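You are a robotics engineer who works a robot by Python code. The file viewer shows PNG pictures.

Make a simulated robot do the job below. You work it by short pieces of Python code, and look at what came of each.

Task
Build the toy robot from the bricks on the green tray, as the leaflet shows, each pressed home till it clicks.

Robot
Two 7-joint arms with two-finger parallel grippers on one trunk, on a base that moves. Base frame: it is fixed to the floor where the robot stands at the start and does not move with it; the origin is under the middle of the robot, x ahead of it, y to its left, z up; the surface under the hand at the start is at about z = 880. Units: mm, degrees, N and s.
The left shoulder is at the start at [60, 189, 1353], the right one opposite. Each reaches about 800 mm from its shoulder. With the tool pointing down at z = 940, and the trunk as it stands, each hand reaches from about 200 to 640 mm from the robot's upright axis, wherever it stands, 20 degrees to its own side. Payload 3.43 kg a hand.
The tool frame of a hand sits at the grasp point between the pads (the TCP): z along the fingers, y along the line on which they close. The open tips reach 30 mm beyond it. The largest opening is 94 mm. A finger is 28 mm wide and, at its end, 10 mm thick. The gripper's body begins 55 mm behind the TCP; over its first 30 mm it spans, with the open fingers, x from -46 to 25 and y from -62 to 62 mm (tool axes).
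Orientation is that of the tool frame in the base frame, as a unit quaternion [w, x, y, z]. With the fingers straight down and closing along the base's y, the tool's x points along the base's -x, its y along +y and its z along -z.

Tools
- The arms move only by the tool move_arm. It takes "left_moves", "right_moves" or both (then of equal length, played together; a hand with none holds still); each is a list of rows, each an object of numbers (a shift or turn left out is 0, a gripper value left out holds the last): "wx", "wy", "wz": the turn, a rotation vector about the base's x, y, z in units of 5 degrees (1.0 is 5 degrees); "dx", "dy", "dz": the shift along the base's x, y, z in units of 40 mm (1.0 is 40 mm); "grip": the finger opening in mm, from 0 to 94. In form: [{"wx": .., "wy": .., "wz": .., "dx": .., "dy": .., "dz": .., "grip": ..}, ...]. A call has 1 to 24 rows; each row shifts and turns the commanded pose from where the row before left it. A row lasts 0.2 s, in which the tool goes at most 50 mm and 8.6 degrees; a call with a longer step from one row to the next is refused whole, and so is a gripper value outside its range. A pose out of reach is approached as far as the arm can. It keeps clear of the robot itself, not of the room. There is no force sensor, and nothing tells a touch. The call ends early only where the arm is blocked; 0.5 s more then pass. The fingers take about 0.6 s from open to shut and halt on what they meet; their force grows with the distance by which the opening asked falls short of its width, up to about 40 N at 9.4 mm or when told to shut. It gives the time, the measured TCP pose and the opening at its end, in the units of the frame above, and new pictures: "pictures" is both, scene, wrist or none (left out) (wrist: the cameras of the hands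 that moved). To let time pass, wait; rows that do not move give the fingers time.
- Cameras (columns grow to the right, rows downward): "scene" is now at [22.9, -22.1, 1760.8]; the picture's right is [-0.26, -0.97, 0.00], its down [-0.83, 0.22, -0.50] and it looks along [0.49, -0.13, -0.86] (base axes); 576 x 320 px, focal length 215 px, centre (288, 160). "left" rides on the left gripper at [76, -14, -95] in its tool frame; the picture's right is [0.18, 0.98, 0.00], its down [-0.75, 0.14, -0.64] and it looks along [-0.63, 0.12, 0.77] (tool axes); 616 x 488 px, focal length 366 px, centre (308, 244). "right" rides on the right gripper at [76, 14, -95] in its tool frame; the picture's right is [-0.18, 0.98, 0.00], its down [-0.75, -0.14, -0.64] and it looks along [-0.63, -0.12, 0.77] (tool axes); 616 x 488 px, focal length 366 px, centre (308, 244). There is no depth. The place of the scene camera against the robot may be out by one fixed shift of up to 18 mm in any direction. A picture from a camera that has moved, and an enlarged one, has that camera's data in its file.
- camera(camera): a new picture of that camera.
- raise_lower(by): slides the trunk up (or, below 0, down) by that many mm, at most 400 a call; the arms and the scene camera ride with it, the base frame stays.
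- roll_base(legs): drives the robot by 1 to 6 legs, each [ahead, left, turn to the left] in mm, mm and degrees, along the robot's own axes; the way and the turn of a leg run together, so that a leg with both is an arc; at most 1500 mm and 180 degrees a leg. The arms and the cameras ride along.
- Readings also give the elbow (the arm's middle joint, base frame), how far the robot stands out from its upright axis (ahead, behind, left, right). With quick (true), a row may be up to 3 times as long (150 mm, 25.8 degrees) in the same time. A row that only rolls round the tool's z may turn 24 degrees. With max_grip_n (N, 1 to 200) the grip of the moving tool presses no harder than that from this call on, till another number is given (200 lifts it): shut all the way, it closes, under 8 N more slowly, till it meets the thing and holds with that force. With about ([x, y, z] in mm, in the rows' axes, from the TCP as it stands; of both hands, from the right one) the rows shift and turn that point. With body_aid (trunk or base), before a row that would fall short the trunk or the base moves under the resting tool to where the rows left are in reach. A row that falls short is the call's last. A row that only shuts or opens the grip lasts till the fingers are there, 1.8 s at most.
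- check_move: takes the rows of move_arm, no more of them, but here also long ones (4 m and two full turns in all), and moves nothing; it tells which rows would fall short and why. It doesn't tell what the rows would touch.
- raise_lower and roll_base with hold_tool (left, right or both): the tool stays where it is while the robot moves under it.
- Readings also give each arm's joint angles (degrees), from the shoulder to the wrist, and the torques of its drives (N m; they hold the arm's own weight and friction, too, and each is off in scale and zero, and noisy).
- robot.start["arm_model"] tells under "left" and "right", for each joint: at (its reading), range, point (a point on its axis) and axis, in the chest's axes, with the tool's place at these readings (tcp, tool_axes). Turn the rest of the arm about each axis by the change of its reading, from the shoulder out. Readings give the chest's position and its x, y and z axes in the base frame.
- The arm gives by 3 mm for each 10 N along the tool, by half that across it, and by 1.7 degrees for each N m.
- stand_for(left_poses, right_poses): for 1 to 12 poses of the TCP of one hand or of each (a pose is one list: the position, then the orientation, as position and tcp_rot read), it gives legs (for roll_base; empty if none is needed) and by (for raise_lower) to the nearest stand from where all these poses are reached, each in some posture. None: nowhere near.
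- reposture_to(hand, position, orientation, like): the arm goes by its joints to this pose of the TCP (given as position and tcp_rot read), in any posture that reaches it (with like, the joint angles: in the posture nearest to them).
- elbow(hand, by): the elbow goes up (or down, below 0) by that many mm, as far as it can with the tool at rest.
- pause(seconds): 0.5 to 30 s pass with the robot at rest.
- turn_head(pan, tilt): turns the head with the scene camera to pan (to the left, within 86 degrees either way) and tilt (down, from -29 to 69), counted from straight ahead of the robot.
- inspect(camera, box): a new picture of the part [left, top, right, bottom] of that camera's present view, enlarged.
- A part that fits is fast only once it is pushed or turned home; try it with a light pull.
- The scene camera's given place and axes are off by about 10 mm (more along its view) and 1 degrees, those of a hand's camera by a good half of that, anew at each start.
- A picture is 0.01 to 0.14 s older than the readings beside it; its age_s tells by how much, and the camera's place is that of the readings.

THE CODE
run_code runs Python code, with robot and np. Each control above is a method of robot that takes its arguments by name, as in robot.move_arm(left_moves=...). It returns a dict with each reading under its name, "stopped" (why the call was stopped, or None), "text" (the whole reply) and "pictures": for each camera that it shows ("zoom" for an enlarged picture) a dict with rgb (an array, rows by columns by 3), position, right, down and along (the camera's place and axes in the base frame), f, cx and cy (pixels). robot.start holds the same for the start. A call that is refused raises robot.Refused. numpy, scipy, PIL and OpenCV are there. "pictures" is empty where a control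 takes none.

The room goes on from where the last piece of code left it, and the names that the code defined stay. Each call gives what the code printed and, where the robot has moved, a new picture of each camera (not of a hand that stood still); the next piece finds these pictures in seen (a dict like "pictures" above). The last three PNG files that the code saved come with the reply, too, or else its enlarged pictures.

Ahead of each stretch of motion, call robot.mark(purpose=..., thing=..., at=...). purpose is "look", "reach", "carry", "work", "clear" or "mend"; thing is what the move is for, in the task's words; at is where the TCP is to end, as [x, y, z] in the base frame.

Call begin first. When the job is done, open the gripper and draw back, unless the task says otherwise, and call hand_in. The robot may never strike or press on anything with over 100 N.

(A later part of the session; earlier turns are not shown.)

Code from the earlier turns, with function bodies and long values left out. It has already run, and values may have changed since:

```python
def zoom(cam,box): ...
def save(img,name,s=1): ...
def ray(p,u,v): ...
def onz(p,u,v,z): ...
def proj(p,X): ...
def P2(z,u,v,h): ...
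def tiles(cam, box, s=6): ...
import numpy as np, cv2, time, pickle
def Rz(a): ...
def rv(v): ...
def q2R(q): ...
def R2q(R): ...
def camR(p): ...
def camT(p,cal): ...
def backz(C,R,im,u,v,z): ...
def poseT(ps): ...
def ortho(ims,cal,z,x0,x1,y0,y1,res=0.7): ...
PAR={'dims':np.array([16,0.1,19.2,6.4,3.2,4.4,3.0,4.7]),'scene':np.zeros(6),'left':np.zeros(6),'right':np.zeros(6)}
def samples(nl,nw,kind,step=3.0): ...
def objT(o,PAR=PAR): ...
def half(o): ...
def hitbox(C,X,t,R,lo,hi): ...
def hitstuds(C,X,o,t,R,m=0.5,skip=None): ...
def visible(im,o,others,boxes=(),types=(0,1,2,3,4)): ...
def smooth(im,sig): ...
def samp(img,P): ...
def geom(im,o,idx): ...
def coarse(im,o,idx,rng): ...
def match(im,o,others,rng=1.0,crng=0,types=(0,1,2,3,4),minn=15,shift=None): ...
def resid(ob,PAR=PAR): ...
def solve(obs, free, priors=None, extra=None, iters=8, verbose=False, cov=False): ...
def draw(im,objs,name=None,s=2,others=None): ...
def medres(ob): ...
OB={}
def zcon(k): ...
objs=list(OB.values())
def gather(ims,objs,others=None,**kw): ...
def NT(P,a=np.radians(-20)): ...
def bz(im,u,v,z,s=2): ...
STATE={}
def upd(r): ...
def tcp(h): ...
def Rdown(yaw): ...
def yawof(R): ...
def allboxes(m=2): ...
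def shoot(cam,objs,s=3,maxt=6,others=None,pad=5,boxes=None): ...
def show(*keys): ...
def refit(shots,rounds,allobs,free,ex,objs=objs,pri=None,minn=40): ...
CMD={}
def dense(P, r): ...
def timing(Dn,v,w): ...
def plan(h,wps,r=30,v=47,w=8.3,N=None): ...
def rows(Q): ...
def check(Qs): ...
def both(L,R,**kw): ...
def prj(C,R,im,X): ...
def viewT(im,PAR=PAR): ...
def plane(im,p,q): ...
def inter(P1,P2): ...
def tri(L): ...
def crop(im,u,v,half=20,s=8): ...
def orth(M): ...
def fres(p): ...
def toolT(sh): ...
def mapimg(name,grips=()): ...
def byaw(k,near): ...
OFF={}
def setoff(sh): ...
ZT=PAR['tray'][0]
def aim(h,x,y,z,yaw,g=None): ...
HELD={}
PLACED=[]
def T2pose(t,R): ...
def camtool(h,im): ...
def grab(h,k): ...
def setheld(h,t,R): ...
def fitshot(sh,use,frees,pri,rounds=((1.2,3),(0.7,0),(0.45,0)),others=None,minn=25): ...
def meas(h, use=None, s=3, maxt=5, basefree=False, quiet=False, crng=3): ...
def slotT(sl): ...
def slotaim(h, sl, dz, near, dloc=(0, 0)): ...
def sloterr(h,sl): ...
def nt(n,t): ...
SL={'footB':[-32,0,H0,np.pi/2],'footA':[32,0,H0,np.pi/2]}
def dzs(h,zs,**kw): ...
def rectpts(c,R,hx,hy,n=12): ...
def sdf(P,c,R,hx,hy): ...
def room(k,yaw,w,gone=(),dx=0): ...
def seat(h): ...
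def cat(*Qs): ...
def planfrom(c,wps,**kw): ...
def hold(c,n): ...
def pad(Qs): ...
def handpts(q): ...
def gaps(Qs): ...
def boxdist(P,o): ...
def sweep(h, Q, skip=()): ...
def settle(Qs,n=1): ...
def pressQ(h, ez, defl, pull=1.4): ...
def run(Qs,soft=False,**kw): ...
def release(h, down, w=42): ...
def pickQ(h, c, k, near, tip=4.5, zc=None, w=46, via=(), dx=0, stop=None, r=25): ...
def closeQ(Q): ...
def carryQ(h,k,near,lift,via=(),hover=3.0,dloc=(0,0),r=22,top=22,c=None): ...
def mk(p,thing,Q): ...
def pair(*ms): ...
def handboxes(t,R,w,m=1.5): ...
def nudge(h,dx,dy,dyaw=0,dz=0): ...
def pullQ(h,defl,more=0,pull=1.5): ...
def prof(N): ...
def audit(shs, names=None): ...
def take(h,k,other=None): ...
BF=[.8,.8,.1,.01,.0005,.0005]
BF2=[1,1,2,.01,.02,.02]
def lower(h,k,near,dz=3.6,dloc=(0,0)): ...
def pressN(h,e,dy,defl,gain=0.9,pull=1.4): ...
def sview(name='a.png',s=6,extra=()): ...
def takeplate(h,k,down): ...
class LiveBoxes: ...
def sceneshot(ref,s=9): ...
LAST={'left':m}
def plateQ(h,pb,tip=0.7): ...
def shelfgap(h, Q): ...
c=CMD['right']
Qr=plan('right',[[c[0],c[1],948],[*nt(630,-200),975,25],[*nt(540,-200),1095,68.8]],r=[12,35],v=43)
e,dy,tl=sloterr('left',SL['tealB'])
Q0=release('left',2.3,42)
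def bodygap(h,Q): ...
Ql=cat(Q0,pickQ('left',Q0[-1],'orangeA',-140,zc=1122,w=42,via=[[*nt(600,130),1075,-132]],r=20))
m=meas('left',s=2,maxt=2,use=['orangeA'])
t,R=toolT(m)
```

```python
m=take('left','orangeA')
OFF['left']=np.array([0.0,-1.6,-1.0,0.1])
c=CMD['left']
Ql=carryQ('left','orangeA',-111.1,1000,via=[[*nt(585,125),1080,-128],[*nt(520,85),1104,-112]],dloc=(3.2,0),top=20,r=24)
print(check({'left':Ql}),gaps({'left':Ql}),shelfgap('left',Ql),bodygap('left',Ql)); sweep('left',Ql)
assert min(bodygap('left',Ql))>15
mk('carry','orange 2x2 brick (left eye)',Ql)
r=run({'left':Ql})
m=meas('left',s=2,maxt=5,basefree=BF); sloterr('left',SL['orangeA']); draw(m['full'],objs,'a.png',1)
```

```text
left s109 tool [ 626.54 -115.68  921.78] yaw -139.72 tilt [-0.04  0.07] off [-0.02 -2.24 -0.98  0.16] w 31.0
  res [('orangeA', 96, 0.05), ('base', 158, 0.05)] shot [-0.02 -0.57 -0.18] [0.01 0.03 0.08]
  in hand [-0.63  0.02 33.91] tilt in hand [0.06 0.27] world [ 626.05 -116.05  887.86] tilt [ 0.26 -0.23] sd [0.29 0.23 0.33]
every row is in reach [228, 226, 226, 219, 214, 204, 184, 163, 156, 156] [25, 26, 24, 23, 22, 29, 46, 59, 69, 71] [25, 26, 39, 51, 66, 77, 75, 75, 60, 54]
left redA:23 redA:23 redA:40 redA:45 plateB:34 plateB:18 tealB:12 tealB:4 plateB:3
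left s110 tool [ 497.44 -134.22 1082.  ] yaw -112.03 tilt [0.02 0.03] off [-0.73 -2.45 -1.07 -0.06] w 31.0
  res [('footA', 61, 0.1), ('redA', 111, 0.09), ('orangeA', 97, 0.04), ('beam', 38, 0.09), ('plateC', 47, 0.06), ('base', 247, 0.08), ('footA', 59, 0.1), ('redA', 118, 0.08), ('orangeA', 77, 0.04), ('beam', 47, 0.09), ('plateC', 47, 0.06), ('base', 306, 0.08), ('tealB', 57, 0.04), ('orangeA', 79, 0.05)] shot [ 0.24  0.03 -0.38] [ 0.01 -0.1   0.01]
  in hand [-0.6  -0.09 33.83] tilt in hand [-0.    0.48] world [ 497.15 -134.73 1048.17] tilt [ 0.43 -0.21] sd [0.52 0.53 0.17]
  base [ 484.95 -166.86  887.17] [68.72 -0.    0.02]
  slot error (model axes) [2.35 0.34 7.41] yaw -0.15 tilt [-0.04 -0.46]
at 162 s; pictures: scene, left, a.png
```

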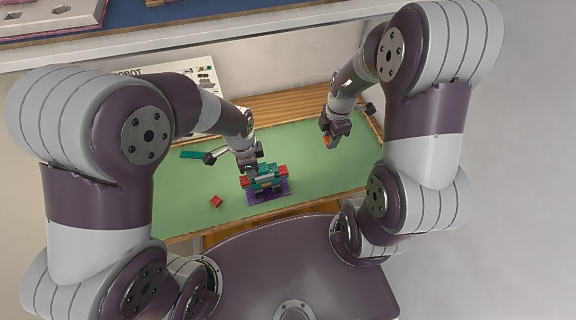

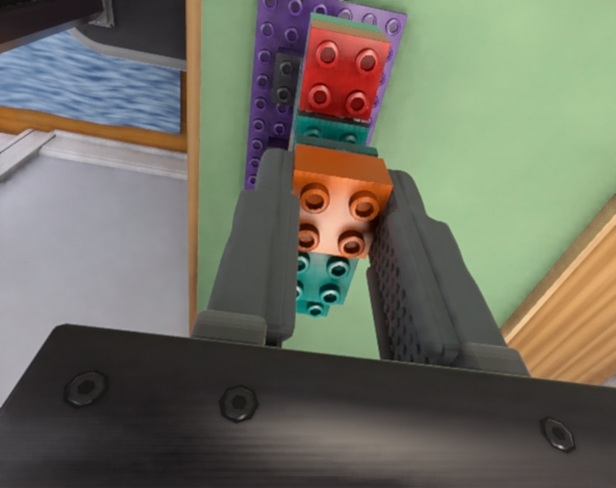

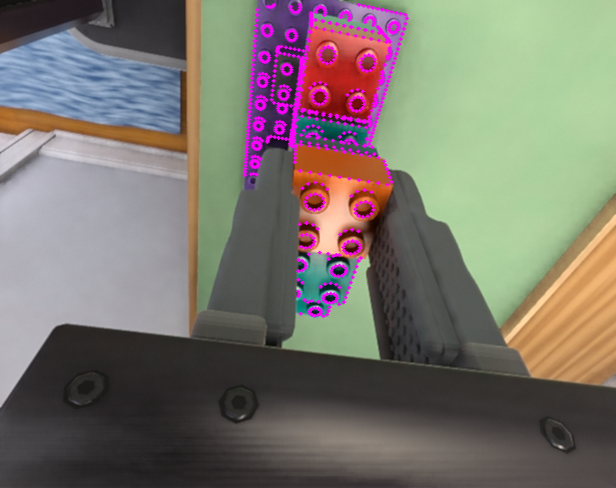

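```python
Ql=lower('left','orangeA',-111.1,dloc=(0.15,0))
mk('work','orange 2x2 brick (left eye)',Ql)
r=run({'left':Ql})
m=meas('left',s=2,maxt=5,basefree=BF); e,dy,tl=sloterr('left',SL['orangeA']); draw(m['ims'][0],objs,'a.png',1)
```

```text
left s111 tool [ 496.69 -135.06 1078.17] yaw -111.99 tilt [ 0.02 -0.03] off [-1.01 -1.13 -1.09 -0.17] w 31.0
  res [('footA', 59, 0.11), ('redA', 102, 0.09), ('orangeA', 97, 0.05), ('beam', 34, 0.09), ('plateC', 45, 0.07), ('base', 230, 0.08), ('footA', 61, 0.12), ('redA', 117, 0.08), ('orangeA', 77, 0.04), ('beam', 49, 0.08), ('plateC', 45, 0.07), ('base', 287, 0.1), ('tealB', 58, 0.04), ('orangeA', 79, 0.05)] shot [-0.1  -1.   -0.76] [ 0.01  0.03 -0.  ]
  in hand [-0.56 -0.09 33.8 ] tilt in hand [-0.06  0.45] world [ 496.42 -135.56 1044.37] tilt [ 0.38 -0.2 ] sd [0.53 0.53 0.17]
  base [ 485.09 -165.5   887.18] [68.88 -0.01 -0.  ]
  slot error (model axes) [0.  0.2 3.6] yaw -0.27 tilt [-0.05 -0.43]
at 163 s; pictures: scene, left, a.png
```

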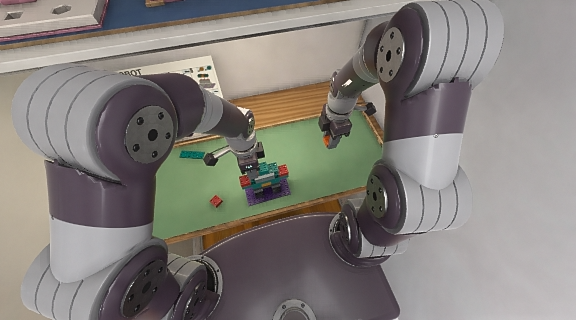

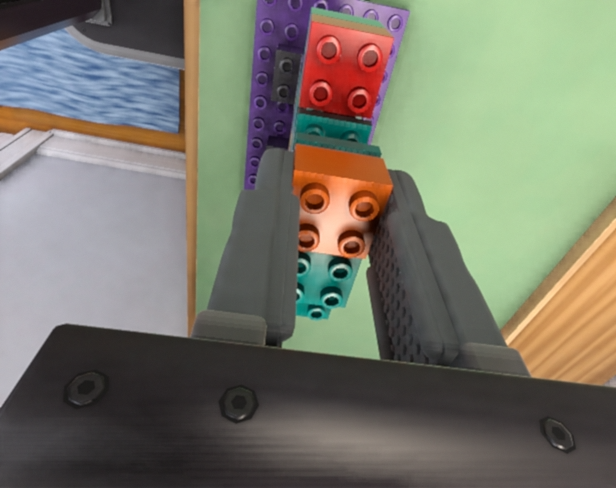

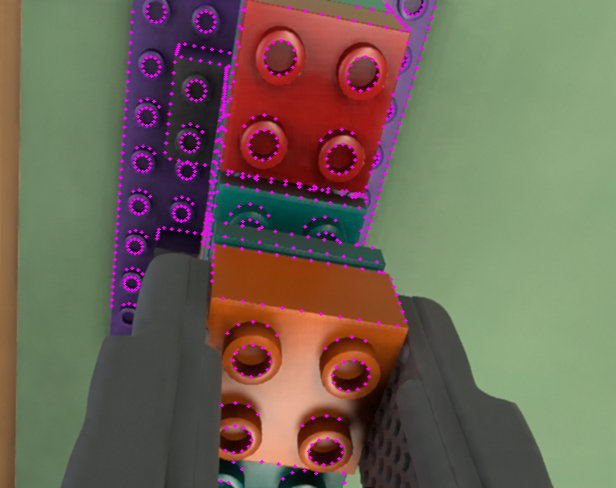

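```python
Ql=pressN('left',e,dy,7.5,pull=1.8)
mk('work','orange 2x2 brick (left eye)',Ql)
r=run({'left':Ql},soft=True)
m=meas('left',s=2,maxt=5,basefree=BF2); e,dy,tl=sloterr('left',SL['orangeA']); z=sview()
```

```text
left s112 tool [ 496.97 -134.5  1076.8 ] yaw -112.08 tilt [-0.03  0.02] off [-0.73 -0.57 -0.66 -0.25] w 31.0
  res [('footA', 61, 0.11), ('redA', 99, 0.08), ('orangeA', 97, 0.04), ('beam', 35, 0.05), ('plateC', 46, 0.04), ('base', 228, 0.07), ('footA', 60, 0.09), ('redA', 113, 0.07), ('orangeA', 78, 0.04), ('beam', 48, 0.06), ('plateC', 46, 0.06), ('base', 283, 0.08), ('tealB', 65, 0.04), ('orangeA', 79, 0.04)] shot [ 0.29 -0.45 -0.29] [-0.02 -0.02  0.01]
  in hand [-0.6  -0.03 33.86] tilt in hand [-0.04  0.37] world [ 496.7  -135.04 1042.94] tilt [ 0.35 -0.19] sd [0.57 0.57 0.66]
  base [ 484.46 -164.53  889.52] [68.71  0.12  0.29]
  slot error (model axes) [-0.06  0.14 -0.18] yaw -0.16 tilt [-0.05 -0.08]
at 165 s; pictures: scene, a.png
```

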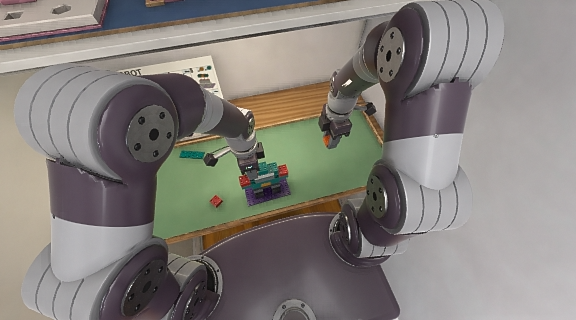

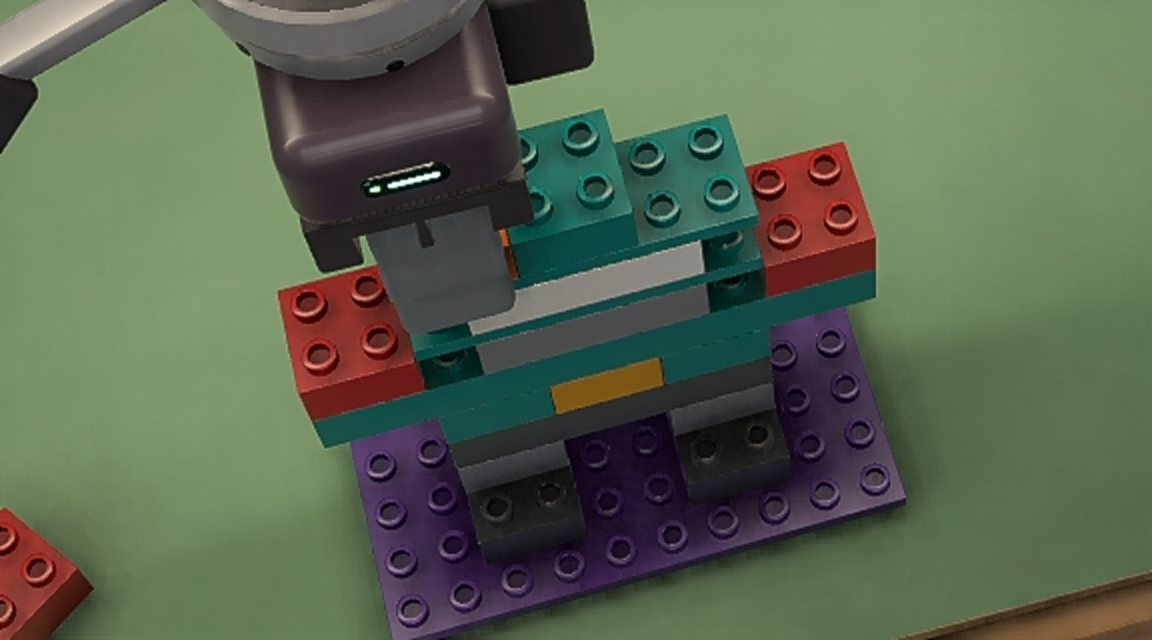

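```python
OFF['left']=np.array([0.6,-2.0,-1.1,0.0]); OFF['right']=np.array([-1.5,-0.5,1.0,-0.1])
Q0=release('left',2.1,42); PAR['base'][:2]=[485.3,-165.8]
y_=byaw('plateA',-132); g=aim('left',*PAR['plateA'][:2],ZT+34.5,y_,42); c=Q0[-1]
Ql=cat(Q0,planfrom(c,[[c[0],c[1],1118],[*nt(530,170),1085,-118],[*nt(630,265),965,y_],[g[0],g[1],950,g[3]],g],r=[18,30,30,12],v=45))
Qr=cat(hold(CMD['right'],6),carryQ('right','orangeB',68.8,None,via=[[*nt(520,-70),1105]],dloc=(-3.2,0),top=20,r=40))
Q=settle({'left':Ql,'right':Qr},0)
print(check(Q),gaps(Q),shelfgap('left',Q['left']),bodygap('left',Ql)); sweep('left',Q['left']); sweep('right',Q['right'])
assert min(gaps(Q))>60 and min(shelfgap('left',Q['left']))>10
mk('carry','orange 2x2 brick (right eye)',Qr)
r=run(Q); show()
FOCUS={'left':'plateA'}; m2=meas('left',s=2,maxt=2,use=['plateA']); t,R=toolT(m2); pb=(PAR['plateA'][:3]-t)@R; print(pb)
m=meas('right',s=2,maxt=5,basefree=BF); sloterr('right',SL['orangeB'])
save(np.hstack([draw(m['full'],objs,s=1),m2['full']['rgb']]),'b.png')
```

```text
every row is in reach [154, 154, 154, 153, 181, 220, 258, 266, 255, 244, 235, 226, 227, 244, 246, 247] [73, 73, 73, 65, 55, 56, 54, 47, 37, 27, 19, 13, 13, 22, 30, 33] [48, 46, 46, 67, 79, 76, 84, 89, 97, 106, 126, 154, 184, 209, 211, 211]
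left orangeA:-2 orangeA:-2 orangeA:4 orangeA:5 orangeA:15 orangeA:50 redA:62 redA:80 redB:71 plateA:66 plateA:36 plateA:26 plateA:19 plateA:5 plateA:5
right redC:142 redC:142 redC:142 redC:142 redC:142 redC:142 redC:126 redC:96 redC:72 plateB:49 plateB:26 tealB:10 tealB:4 plateB:3 plateB:3
left [793.3 -10.1 920.8] yaw -132.35 tilt [ 0.2  -0.16] w 41.6 j [5.7, 58.0, 18.9, 62.4, 0.1, 40.5, -116.5] elbow [594.4, 44.7, 1312.5]
right [ 471.7 -197.6 1081.5] yaw 68.81 tilt [-0.06  0.09] w 30.6 j [-26.4, 3.0, 30.2, 114.0, 0.2, 32.8, -64.2] elbow [296.4, -213.5, 1494.2]
t 169.1 base [184.0, -25.0, -21.6] chest [187.5, -24.9, 1224.6]
left s113 tool [793.52 -11.1  920.86] yaw -132.35 tilt [-0.01  0.01] off [ 0.85 -2.76 -1.9  -0.12] w 41.6
  res [('plateA', 252, 0.06)] shot [ 1.26 -0.83 -1.04] [ 0.   -0.03 -0.03]
[ 0.39057924 -0.68928233 33.701113  ]
right s114 tool [ 471.26 -198.88 1081.61] yaw 68.86 tilt [-0.02  0.19] off [-2.07 -0.09  0.47  0.01] w 30.6
  res [('footB', 62, 0.11), ('redC', 119, 0.09), ('orangeB', 97, 0.05), ('beam', 40, 0.1), ('plateC', 45, 0.05), ('base', 302, 0.11), ('tealB', 77, 0.04), ('orangeA', 57, 0.04), ('orangeB', 74, 0.06), ('footB', 62, 0.1), ('redC', 119, 0.08), ('orangeB', 81, 0.04), ('beam', 39, 0.1), ('plateC', 45, 0.05), ('base', 350, 0.12)] shot [-0.31 -0.79 -0.2 ] [ 0.   -0.18 -0.01]
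  in hand [-0.76 -0.38 34.  ] tilt in hand [0.07 0.11] world [ 471.88 -198.19 1047.61] tilt [-0.11 -0.22] sd [0.53 0.53 0.16]
  base [ 485.7  -164.69  887.16] [68.98 -0.01  0.03]
  slot error (model axes) [-4.28  0.97  6.84] yaw -0.12 tilt [-0.26  0.06]
at 169 s; pictures: scene, right, left, b.png
```

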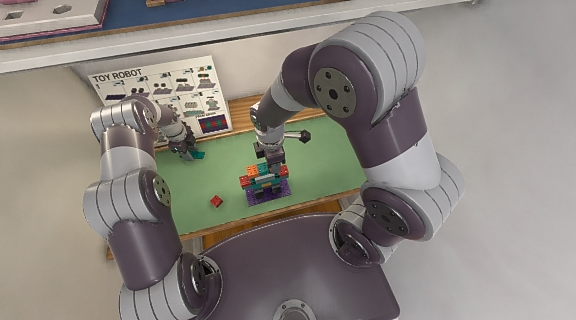

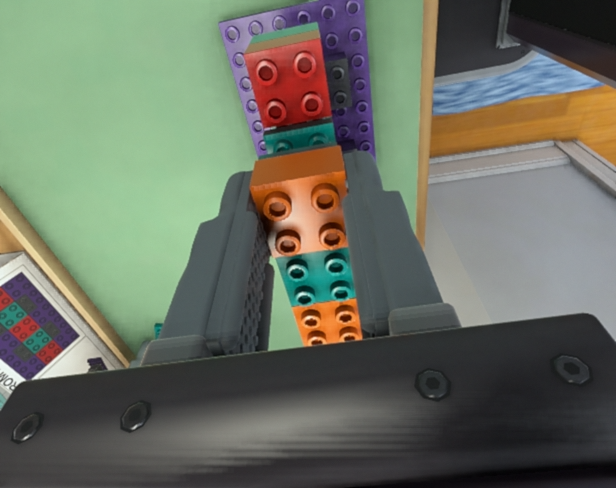

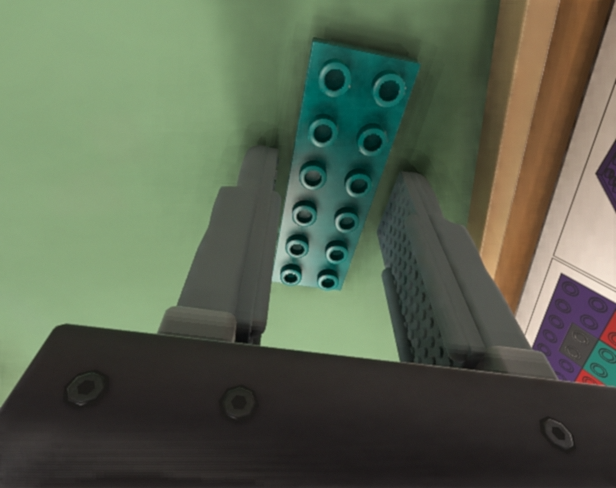

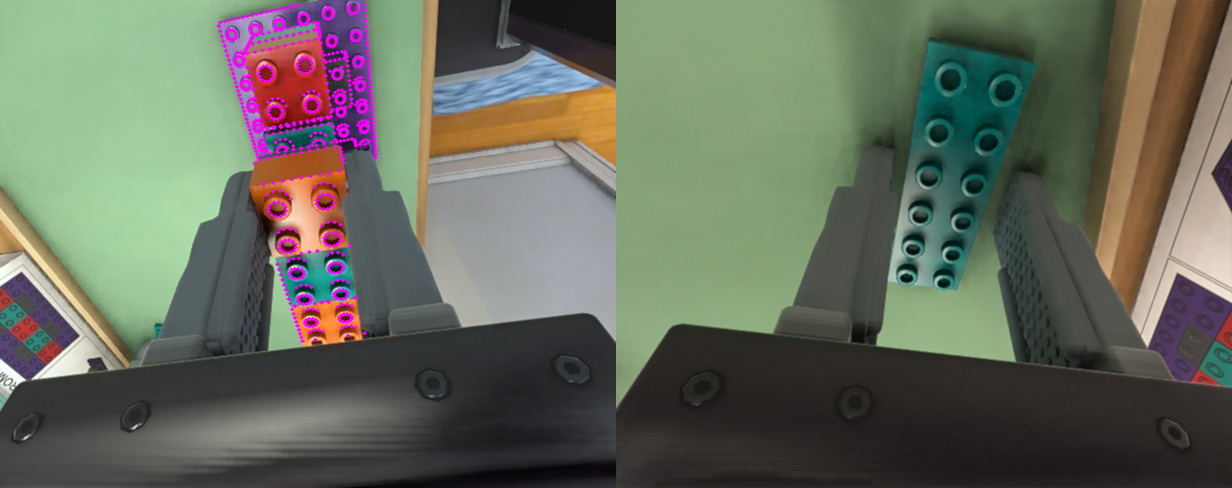

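```python
Qr=lower('right','orangeB',68.8,dloc=(-0.1,0)); Ql=plateQ('left',pb,tip=1.9)
mk('work','orange 2x2 brick (right eye)',Qr)
r=run({'left':Ql,'right':Qr}); grab('left','plateA'); FOCUS={}
m2=meas('left',s=2,maxt=2)
m=meas('right',s=2,maxt=5,basefree=BF); e,dy,tl=sloterr('right',SL['orangeB']); draw(m['ims'][0],objs,'a.png',1)
```

```text
left s115 tool [792.28 -10.34 920.16] yaw -132.37 tilt [-0.1 -0.1] off [-0.19 -2.6  -0.8  -0.14] w 30.5
  res [('plateA', 208, 0.07)] shot [-0.01  0.   -0.03] [ 0.  0. -0.]
  in hand [-0.02  0.06 31.67] tilt in hand [-0.26 -0.41] world [792.26 -10.45 888.49] tilt [-0.39  0.19] sd [0.7 0.7 0.7]
right s116 tool [ 473.29 -194.43 1079.13] yaw 68.83 tilt [-0.02  0.16] off [-2.43  0.68  1.23 -0.14] w 30.6
  res [('footB', 60, 0.13), ('redC', 117, 0.08), ('orangeB', 97, 0.05), ('beam', 26, 0.08), ('plateC', 45, 0.06), ('base', 281, 0.11), ('tealB', 71, 0.04), ('orangeA', 61, 0.04), ('orangeB', 74, 0.05), ('footB', 60, 0.14), ('redC', 119, 0.07), ('orangeB', 81, 0.04), ('beam', 39, 0.06), ('plateC', 45, 0.04), ('base', 330, 0.13)] shot [ 0.38 -0.37 -0.54] [ 0.08 -0.16 -0.01]
  in hand [-0.72 -0.37 33.96] tilt in hand [0.05 0.1 ] world [ 473.88 -193.8  1045.17] tilt [-0.1  -0.17] sd [0.53 0.53 0.16]
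  base [ 485.16 -164.18  887.17] [68.96 -0.02  0.03]
  slot error (model axes) [ 0.23 -0.07  4.38] yaw -0.13 tilt [-0.22  0.05]
at 170 s; pictures: scene, right, left, a.png
```

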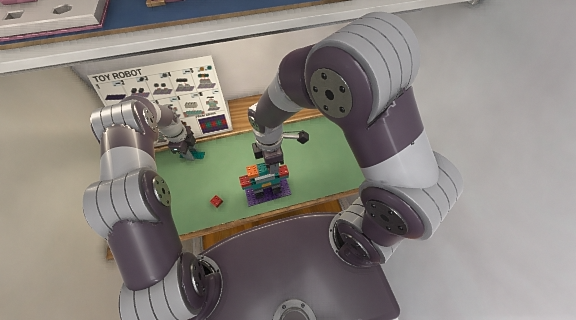

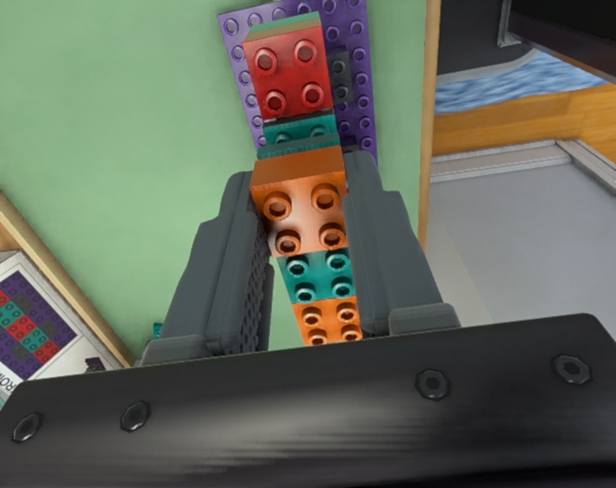

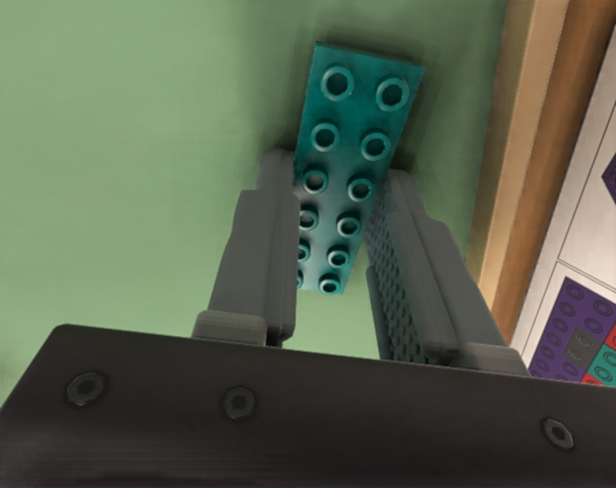

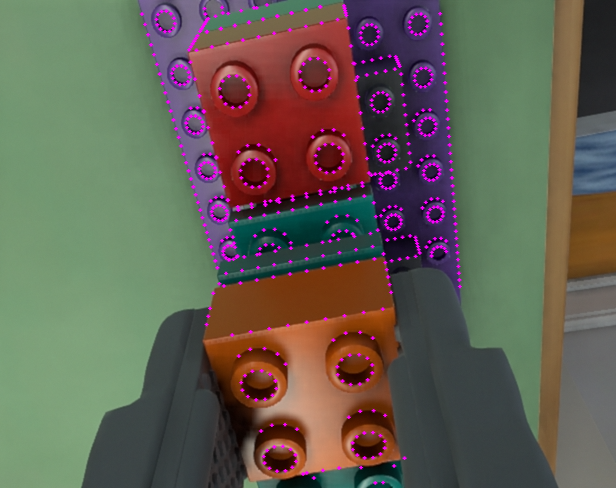

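```python
Qr=pressN('right',e,dy,7.3,pull=1.8)
OFF['left']=np.array([-0.3,-1.6,-1.0,0.0])
c=CMD['left']; Ql=plan('left',[[c[0],c[1],950],[*nt(625,285),978,-122],[*nt(530,265),1110,-111.1]],r=[12,35],v=43)
print(check({'left':Ql}),gaps({'left':Ql,'right':Qr}),shelfgap('left',Ql)); sweep('left',Ql)
assert min(shelfgap('left',Ql))>8
mk('work','orange 2x2 brick (right eye)',Qr)
r=run({'left':Ql,'right':Qr},soft=True); show()
m=meas('right',s=2,maxt=5,basefree=BF2); e,dy,tl=sloterr('right',SL['orangeB']); z=sview()
```

```text
every row is in reach [243, 242, 225, 206, 192, 183, 177, 168, 162, 160, 160] [34, 25, 13, 11, 17, 26, 33, 40, 43, 44, 44]
left redB:158 redB:149 redB:117 redB:89 redB:83 redB:86 redB:105 redA:116 redA:119 redA:123
left [ 591.5   45.8 1109.3] yaw -111.19 tilt [0. 0.] w 30.5 j [5.3, -1.0, 27.4, 116.1, -0.1, 37.4, -94.8] elbow [405.6, 100.9, 1509.3]
right [ 474.1 -195.  1075.4] yaw 68.65 tilt [0. 0.] w 30.6 j [-26.9, 4.3, 30.6, 113.1, 0.1, 32.0, -63.6] elbow [300.8, -213.6, 1492.0]
t 172.9 base [184.0, -25.0, -21.6] chest [185.5, -25.2, 1224.6]
right s117 tool [ 473.32 -195.32 1075.99] yaw 68.75 tilt [-0.25  0.03] off [-2.4  -0.21  0.68 -0.23] w 30.6
  res [('footB', 60, 0.12), ('redC', 119, 0.09), ('orangeB', 97, 0.05), ('beam', 31, 0.08), ('plateC', 45, 0.04), ('base', 280, 0.1), ('tealB', 82, 0.06), ('orangeA', 51, 0.06), ('orangeB', 74, 0.05), ('footB', 60, 0.15), ('redC', 119, 0.08), ('orangeB', 81, 0.04), ('beam', 39, 0.08), ('plateC', 45, 0.05), ('base', 331, 0.11)] shot [ 0.09  0.31 -0.17] [ 0.01 -0.    0.  ]
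  in hand [-0.74 -0.36 33.97] tilt in hand [0.05 0.08] world [ 473.78 -194.75 1042.02] tilt [ 0.15 -0.05] sd [0.57 0.57 0.66]
  base [ 484.97 -164.83  888.53] [68.85  0.03  0.15]
  slot error (model axes) [-0.01  0.06 -0.12] yaw -0.07 tilt [-0.01 -0.01]
at 173 s; pictures: scene, right, left, a.png
```

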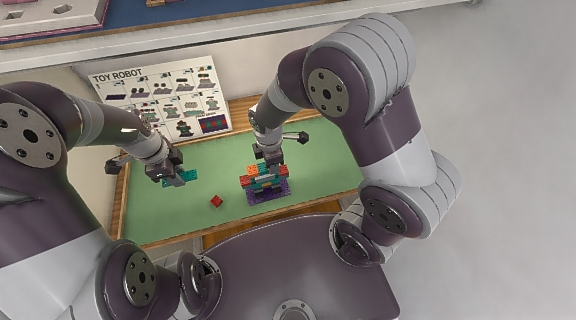

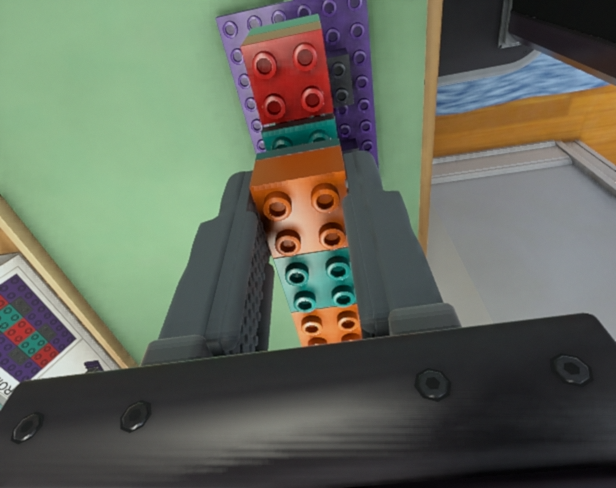

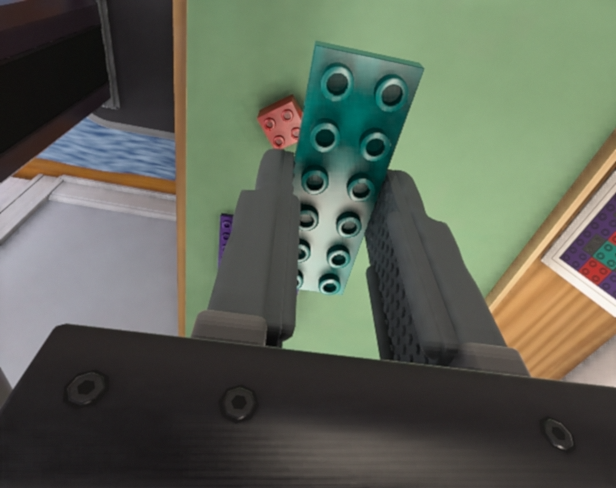

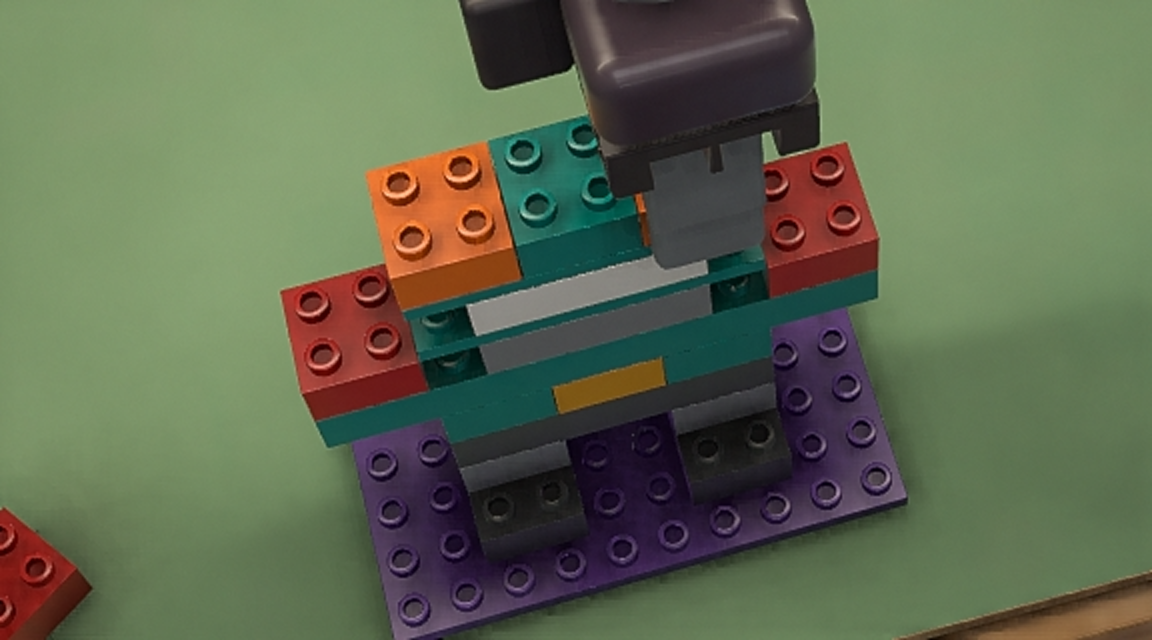

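```python
OFF['left']=np.array([-0.6,-1.4,-0.9,0.0])
Q0=release('right',1.6,42); PAR['base'][:2]=[485.3,-165.0]
c=Q0[-1]; Qr=cat(Q0,planfrom(c,[[c[0],c[1],1118],[*nt(495,-235),1115]],r=18,v=45))
Ql=cat(hold(CMD['left'],5),carryQ('left','plateA',-111.1,None,via=[[*nt(520,150),1122]],top=20,r=40))
Q=settle({'left':Ql,'right':Qr},0)
print(check(Q),gaps(Q),shelfgap('left',Q['left'])); sweep('left',Q['left']); sweep('right',Q['right'])
assert min(gaps(Q))>60 and min(shelfgap('left',Q['left']))>10
mk('carry','teal 2x6 plate (step 12)',Ql)
r=run(Q); show()
m=meas('left',s=2,maxt=5,basefree=BF); sloterr('left',SL['plateA'])
draw(m['full'],objs,'b.png',1); z=sview()
```

```text
every row is in reach [160, 160, 160, 158, 179, 218, 237, 233, 230, 219, 194, 166, 156, 156] [44, 44, 44, 44, 44, 44, 44, 44, 44, 46, 48, 51, 59, 63]
left redA:125 redA:125 redA:125 redA:125 redA:125 redA:109 orangeA:78 orangeA:41 orangeA:24 tealB:24 orangeB:23 orangeB:9 orangeB:3
right orangeB:-0 orangeB:-0 orangeB:5 orangeB:8 orangeB:24 orangeB:48 orangeB:84 redC:114 redC:145 redC:169 redC:182 redC:186 redC:186
left [ 486.6 -165.5 1099.6] yaw -111.19 tilt [0.03 0.16] w 30.5 j [-37.4, 7.7, 27.9, 104.9, -0.1, 39.4, -52.2] elbow [382.7, 7.4, 1492.6]
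right [ 370.  -403.4 1116.8] yaw 68.81 tilt [-0.06  0.09] w 41.5 j [20.3, -4.3, 26.3, 121.6, -0.2, 36.6, -110.6] elbow [230.4, -276.0, 1518.0]
t 176.7 base [184.0, -25.0, -21.6] chest [186.2, -26.9, 1225.6]
left s118 tool [ 484.78 -165.34 1099.97] yaw -111.43 tilt [ 0.31 -0.04] off [-1.07 -1.78  0.03 -0.14] w 30.5
  res [('plateA', 212, 0.06), ('footB', 64, 0.1), ('base', 144, 0.08), ('plateA', 175, 0.06), ('footA', 30, 0.19), ('orangeA', 38, 0.07), ('footB', 63, 0.09), ('plateB', 35, 0.07), ('plateC', 30, 0.11), ('base', 189, 0.1)] shot [ 0.04  0.46 -0.25] [-0.1  -0.32  0.  ]
  in hand [-0.11  0.1  31.75] tilt in hand [-0.17 -0.3 ] world [ 485.01 -165.5  1068.22] tilt [-0.65 -0.02] sd [0.52 0.52 0.24]
  base [ 485.2  -165.63  887.16] [68.67  0.02  0.05]
  slot error (model axes) [0.06 0.42 8.26] yaw 0.07 tilt [-0.25  0.66]
at 177 s; pictures: scene, right, left, b.png, a.png
```

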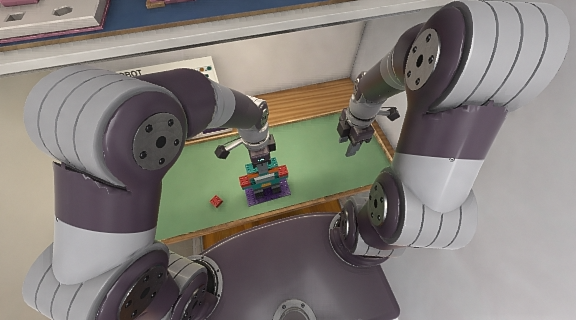

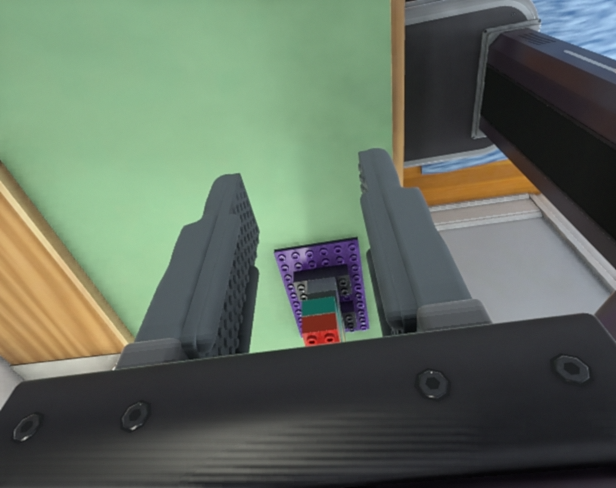

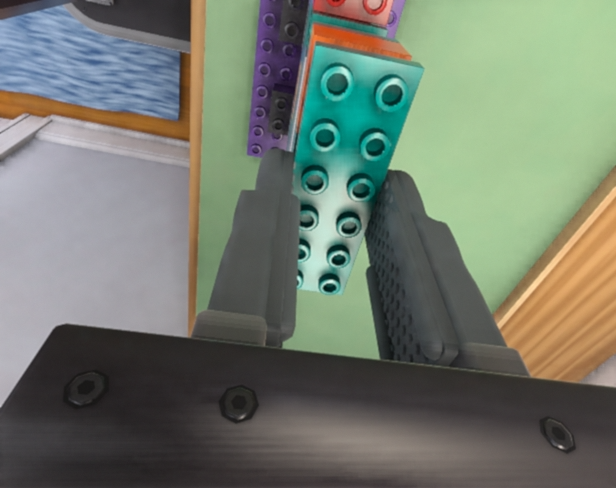

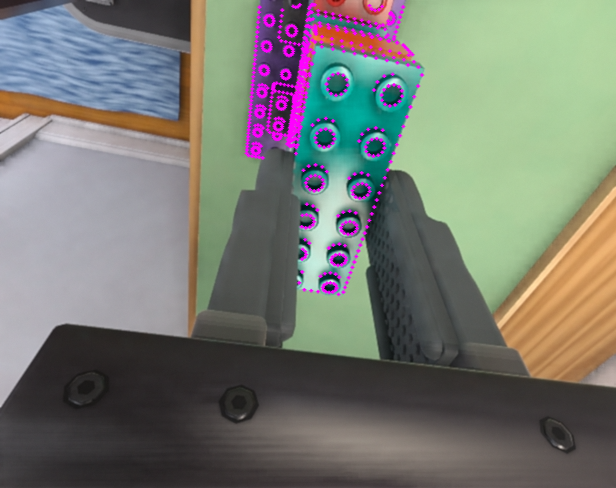

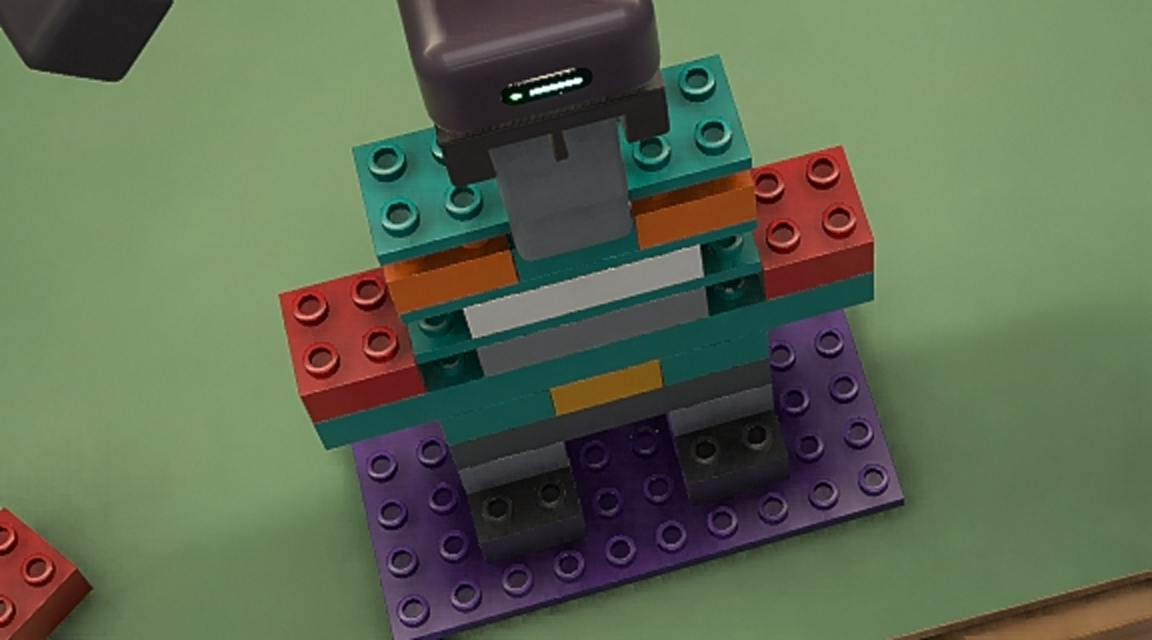

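```python
Ql=lower('left','plateA',-111.1)
mk('work','teal 2x6 plate (step 12)',Ql)
r=run({'left':Ql})
m=meas('left',s=2,maxt=5,basefree=BF); e,dy,tl=sloterr('left',SL['plateA']); draw(m['ims'][1],objs,'b.png',2); z=sview()
```

```text
left s119 tool [ 485.63 -165.45 1095.78] yaw -111.31 tilt [ 0.01 -0.06] off [-0.75 -1.67  0.51  0.06] w 30.5
  res [('plateA', 211, 0.07), ('footB', 64, 0.06), ('base', 149, 0.07), ('plateA', 172, 0.07), ('footA', 32, 0.11), ('orangeA', 42, 0.06), ('footB', 64, 0.06), ('plateB', 34, 0.09), ('plateC', 39, 0.06), ('base', 194, 0.09), ('hip', 26, 0.14)] shot [ 0.17  0.13 -0.19] [-0.03 -0.02 -0.  ]
  in hand [-0.22  0.16 31.9 ] tilt in hand [-0.05 -0.47] world [ 485.7  -165.75 1063.88] tilt [-0.46  0.18] sd [0.52 0.52 0.22]
  base [ 484.96 -165.8   887.16] [68.82  0.01  0.  ]
  slot error (model axes) [ 0.34 -0.66  3.91] yaw 0.04 tilt [0.01 0.5 ]
at 177 s; pictures: scene, left, b.png, a.png
```

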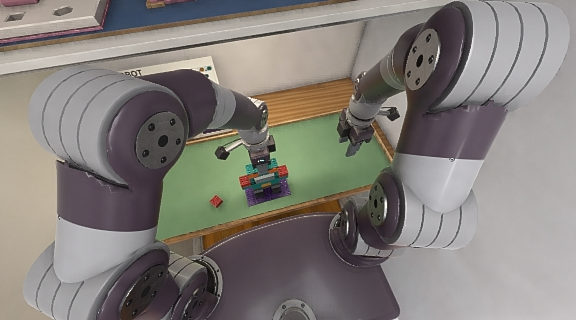

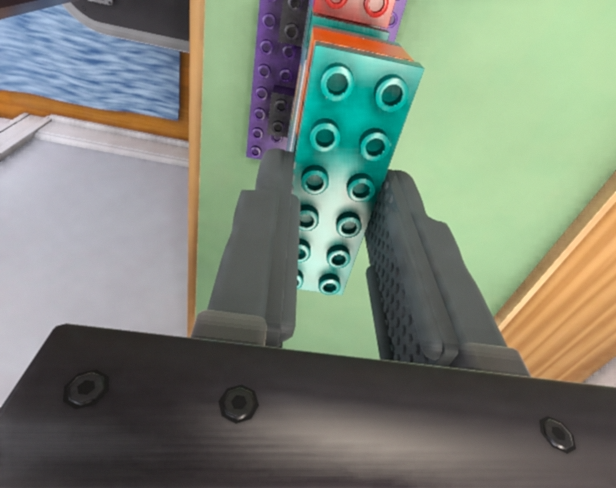

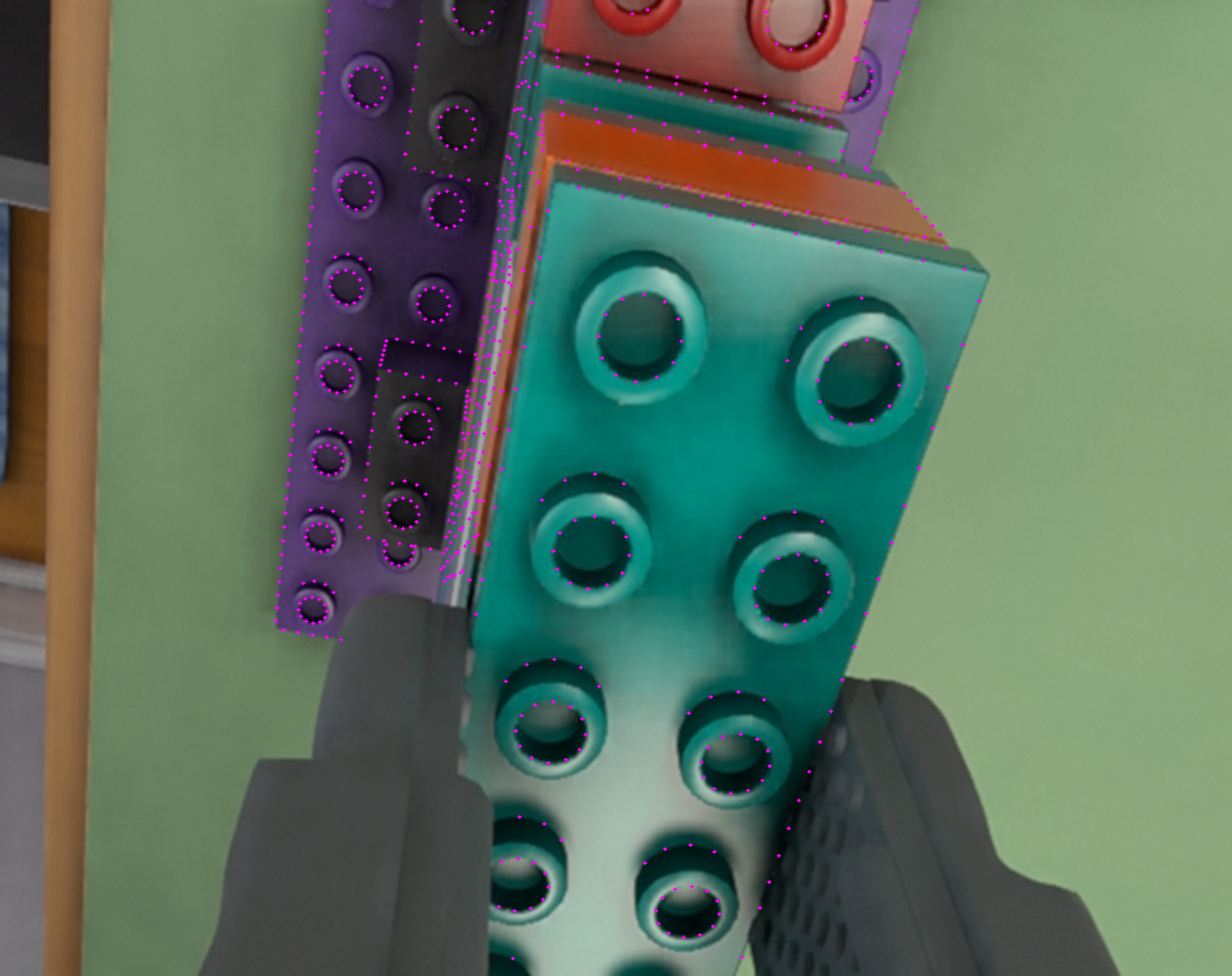

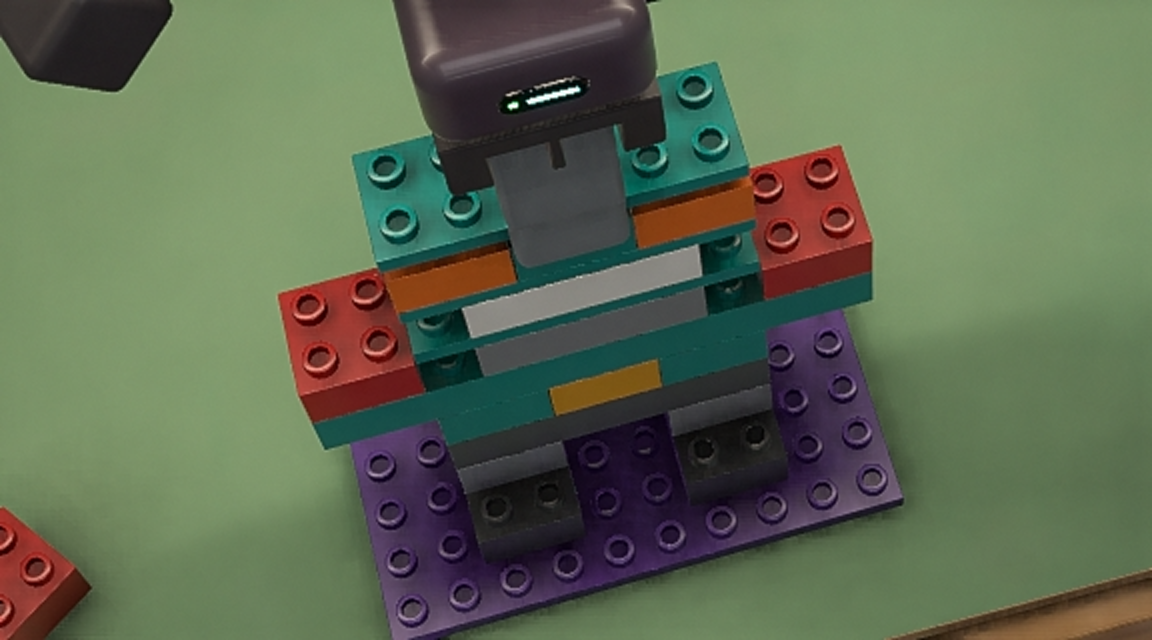

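```python
c1=nudge('left',-e[0],-e[1]*0.95)
Ql=np.array([CMD['left'],c1,c1+[0,0,-0.6,0,0],c1+[0,0,-4,0,0]])
mk('work','teal 2x6 plate (step 12)',Ql)
r=run({'left':Ql},soft=True)
m=meas('left',s=2,maxt=5,basefree=BF); e,dy,tl=sloterr('left',SL['plateA']); z=sview()
```

```text
left s120 tool [ 485.03 -164.97 1094.61] yaw -111.32 tilt [-0.11 -0.05] off [-0.65 -1.1   3.33  0.05] w 30.5
  res [('plateA', 214, 0.06), ('footB', 64, 0.08), ('base', 148, 0.09), ('plateA', 174, 0.06), ('footA', 29, 0.12), ('orangeA', 42, 0.08), ('footB', 64, 0.08), ('plateB', 34, 0.06), ('plateC', 30, 0.02), ('base', 192, 0.09), ('hip', 26, 0.28)] shot [ 0.55 -0.79  0.13] [0.13 0.16 0.01]
  in hand [-0.15  0.13 31.8 ] tilt in hand [-0.12 -0.42] world [ 485.03 -165.19 1062.8 ] tilt [-0.33  0.09] sd [0.52 0.52 0.22]
  base [ 484.23 -164.75  887.16] [68.8  -0.03 -0.03]
  slot error (model axes) [-0.17 -1.03  2.85] yaw 0.06 tilt [-0.05  0.3 ]
at 178 s; pictures: scene, a.png
```

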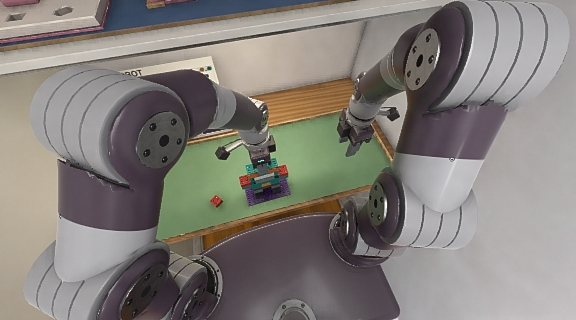

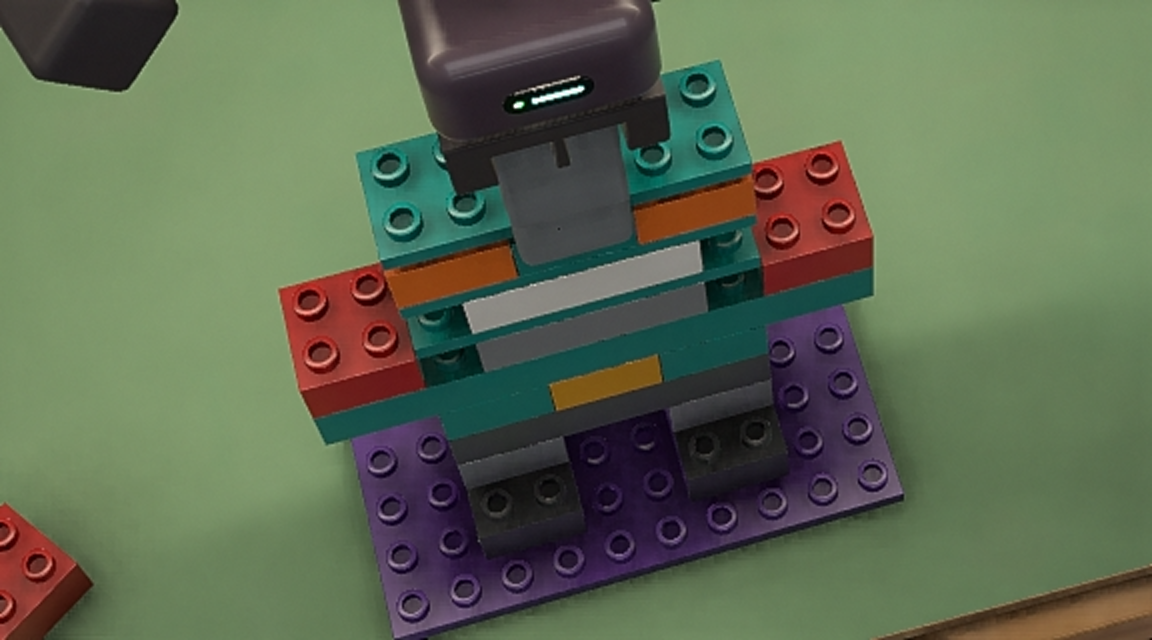

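```python
_vis=visible
def visible(im,o,others,boxes=(),types=(0,1,2,3,4)):
    ok=_vis(im,o,others,boxes,types)
    if o.get('pose')=='base' and o['name'] in PLACED and ok.any() and im['cam']!='scene':
        # long edges of the wall, seen at a grazing angle, lie too close together to be told apart
        D,T,ty,N=samples(o['nl'],o['nw'],o['kind']); t,R=objT(o); C=viewT(im)[0]
        X=(D@PAR['dims'])@R.T+t; v=C-X; v/=np.linalg.norm(v,axis=1,keepdims=True); fac=((N@R.T)*v).sum(1)
        ok&=~((ty<=1)&(fac>-0.02)&(fac<0.2))
    return ok
def stereo(h,m):
    k=HELD[h]['name']; LAST.clear(); LAST[h]=m
    ss=sceneshot([q for q in ['base','footA','footB','hip','beam','redA','redC','yellow','white','neck','orangeA','orangeB'] if q in PLACED+['base']])
    ss['ims'][0]['boxes']=handboxes(*toolT(m),STATE[h+'_width'],m=1.5)
    fr={m['key']:range(6),ss['key']:range(6),k:range(6)}
    pri={m['key']:(PAR[m['key']].copy(),[1]*3+[.004]*3),ss['key']:(PAR[ss['key']].copy(),[2]*3+[.003]*3),k:(PAR[k].copy(),[2,2,2,.02,.02,.02])}
    use=[OB[q] for q in ['base']+PLACED+[k]]
    for rg in (0.9,0.6,0.45):
        obs=gather(m['ims']+ss['ims'],use,others=objs,rng=rg,minn=15)
        sd=solve(obs,fr,pri,iters=8,cov=True)
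    print('  stereo',[(ob['im']['cam'][0],ob['o']['name'],len(ob['m']),round(medres(ob),2)) for ob in obs],sd[k][:3].round(2))
    return sloterr(h,SL[k]),ss
m=meas('left',s=2,maxt=5,basefree=BF); e,dy,tl=sloterr('left',SL['plateA'])
(e,dy,tl),ss=stereo('left',m); draw(ss['ims'][0],objs,'a.png',2); draw(m['ims'][1],objs,'b.png',2)
```

```text
left s121 tool [ 484.63 -164.43 1094.82] yaw -111.32 tilt [ 0.04 -0.18] off [-1.05 -0.55  3.55  0.04] w 30.5
  res [('plateA', 213, 0.06), ('footB', 63, 0.09), ('base', 147, 0.08), ('plateA', 174, 0.06), ('footA', 30, 0.13), ('footB', 64, 0.09), ('base', 193, 0.09)] shot [-0.07 -0.05  0.2 ] [-0.  0. -0.]
  in hand [-0.14  0.12 31.8 ] tilt in hand [-0.13 -0.39] world [ 484.72 -164.7  1063.03] tilt [-0.45  0.2 ] sd [0.52 0.52 0.24]
  base [ 484.33 -164.7   887.16] [68.76 -0.   -0.  ]
  slot error (model axes) [ 0.13 -0.37  3.07] yaw 0.09 tilt [0.02 0.49]
scene [('base', 0.09), ('footA', 0.16), ('footB', 0.18), ('hip', 0.11), ('beam', 0.14), ('redA', 0.06), ('redC', 0.08), ('yellow', 0.07), ('white', 0.11), ('neck', 0.16)] [-6.22   5.452 -2.216 -0.001 -0.005 -0.   ]
  stereo [('l', 'base', 146, 0.07), ('l', 'footB', 64, 0.08), ('l', 'plateA', 213, 0.07), ('l', 'base', 190, 0.08), ('l', 'footB', 64, 0.08), ('l', 'footA', 30, 0.21), ('l', 'redA', 20, 0.1), ('l', 'plateA', 174, 0.06), ('s', 'base', 573, 0.1), ('s', 'footB', 77, 0.18), ('s', 'footA', 79, 0.16), ('s', 'legA', 32, 0.09), ('s', 'legB', 32, 0.08), ('s', 'hip', 74, 0.1), ('s', 'tealA', 30, 0.25), ('s', 'yellow', 32, 0.05), ('s', 'tealC', 29, 0.2), ('s', 'beam', 134, 0.15), ('s', 'redA', 123, 0.08), ('s', 'neck', 54, 0.13), ('s', 'redC', 101, 0.08), ('s', 'plateC', 87, 0.11), ('s', 'white', 54, 0.1), ('s', 'plateB', 61, 0.16), ('s', 'orangeA', 23, 0.27), ('s', 'plateA', 62, 0.09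)] [0.12 0.08 0.2 ]
  slot error (model axes) [0.06 0.13 3.26] yaw 0.11 tilt [0.01 0.75]
at 178 s; pictures: a.png, b.png
```

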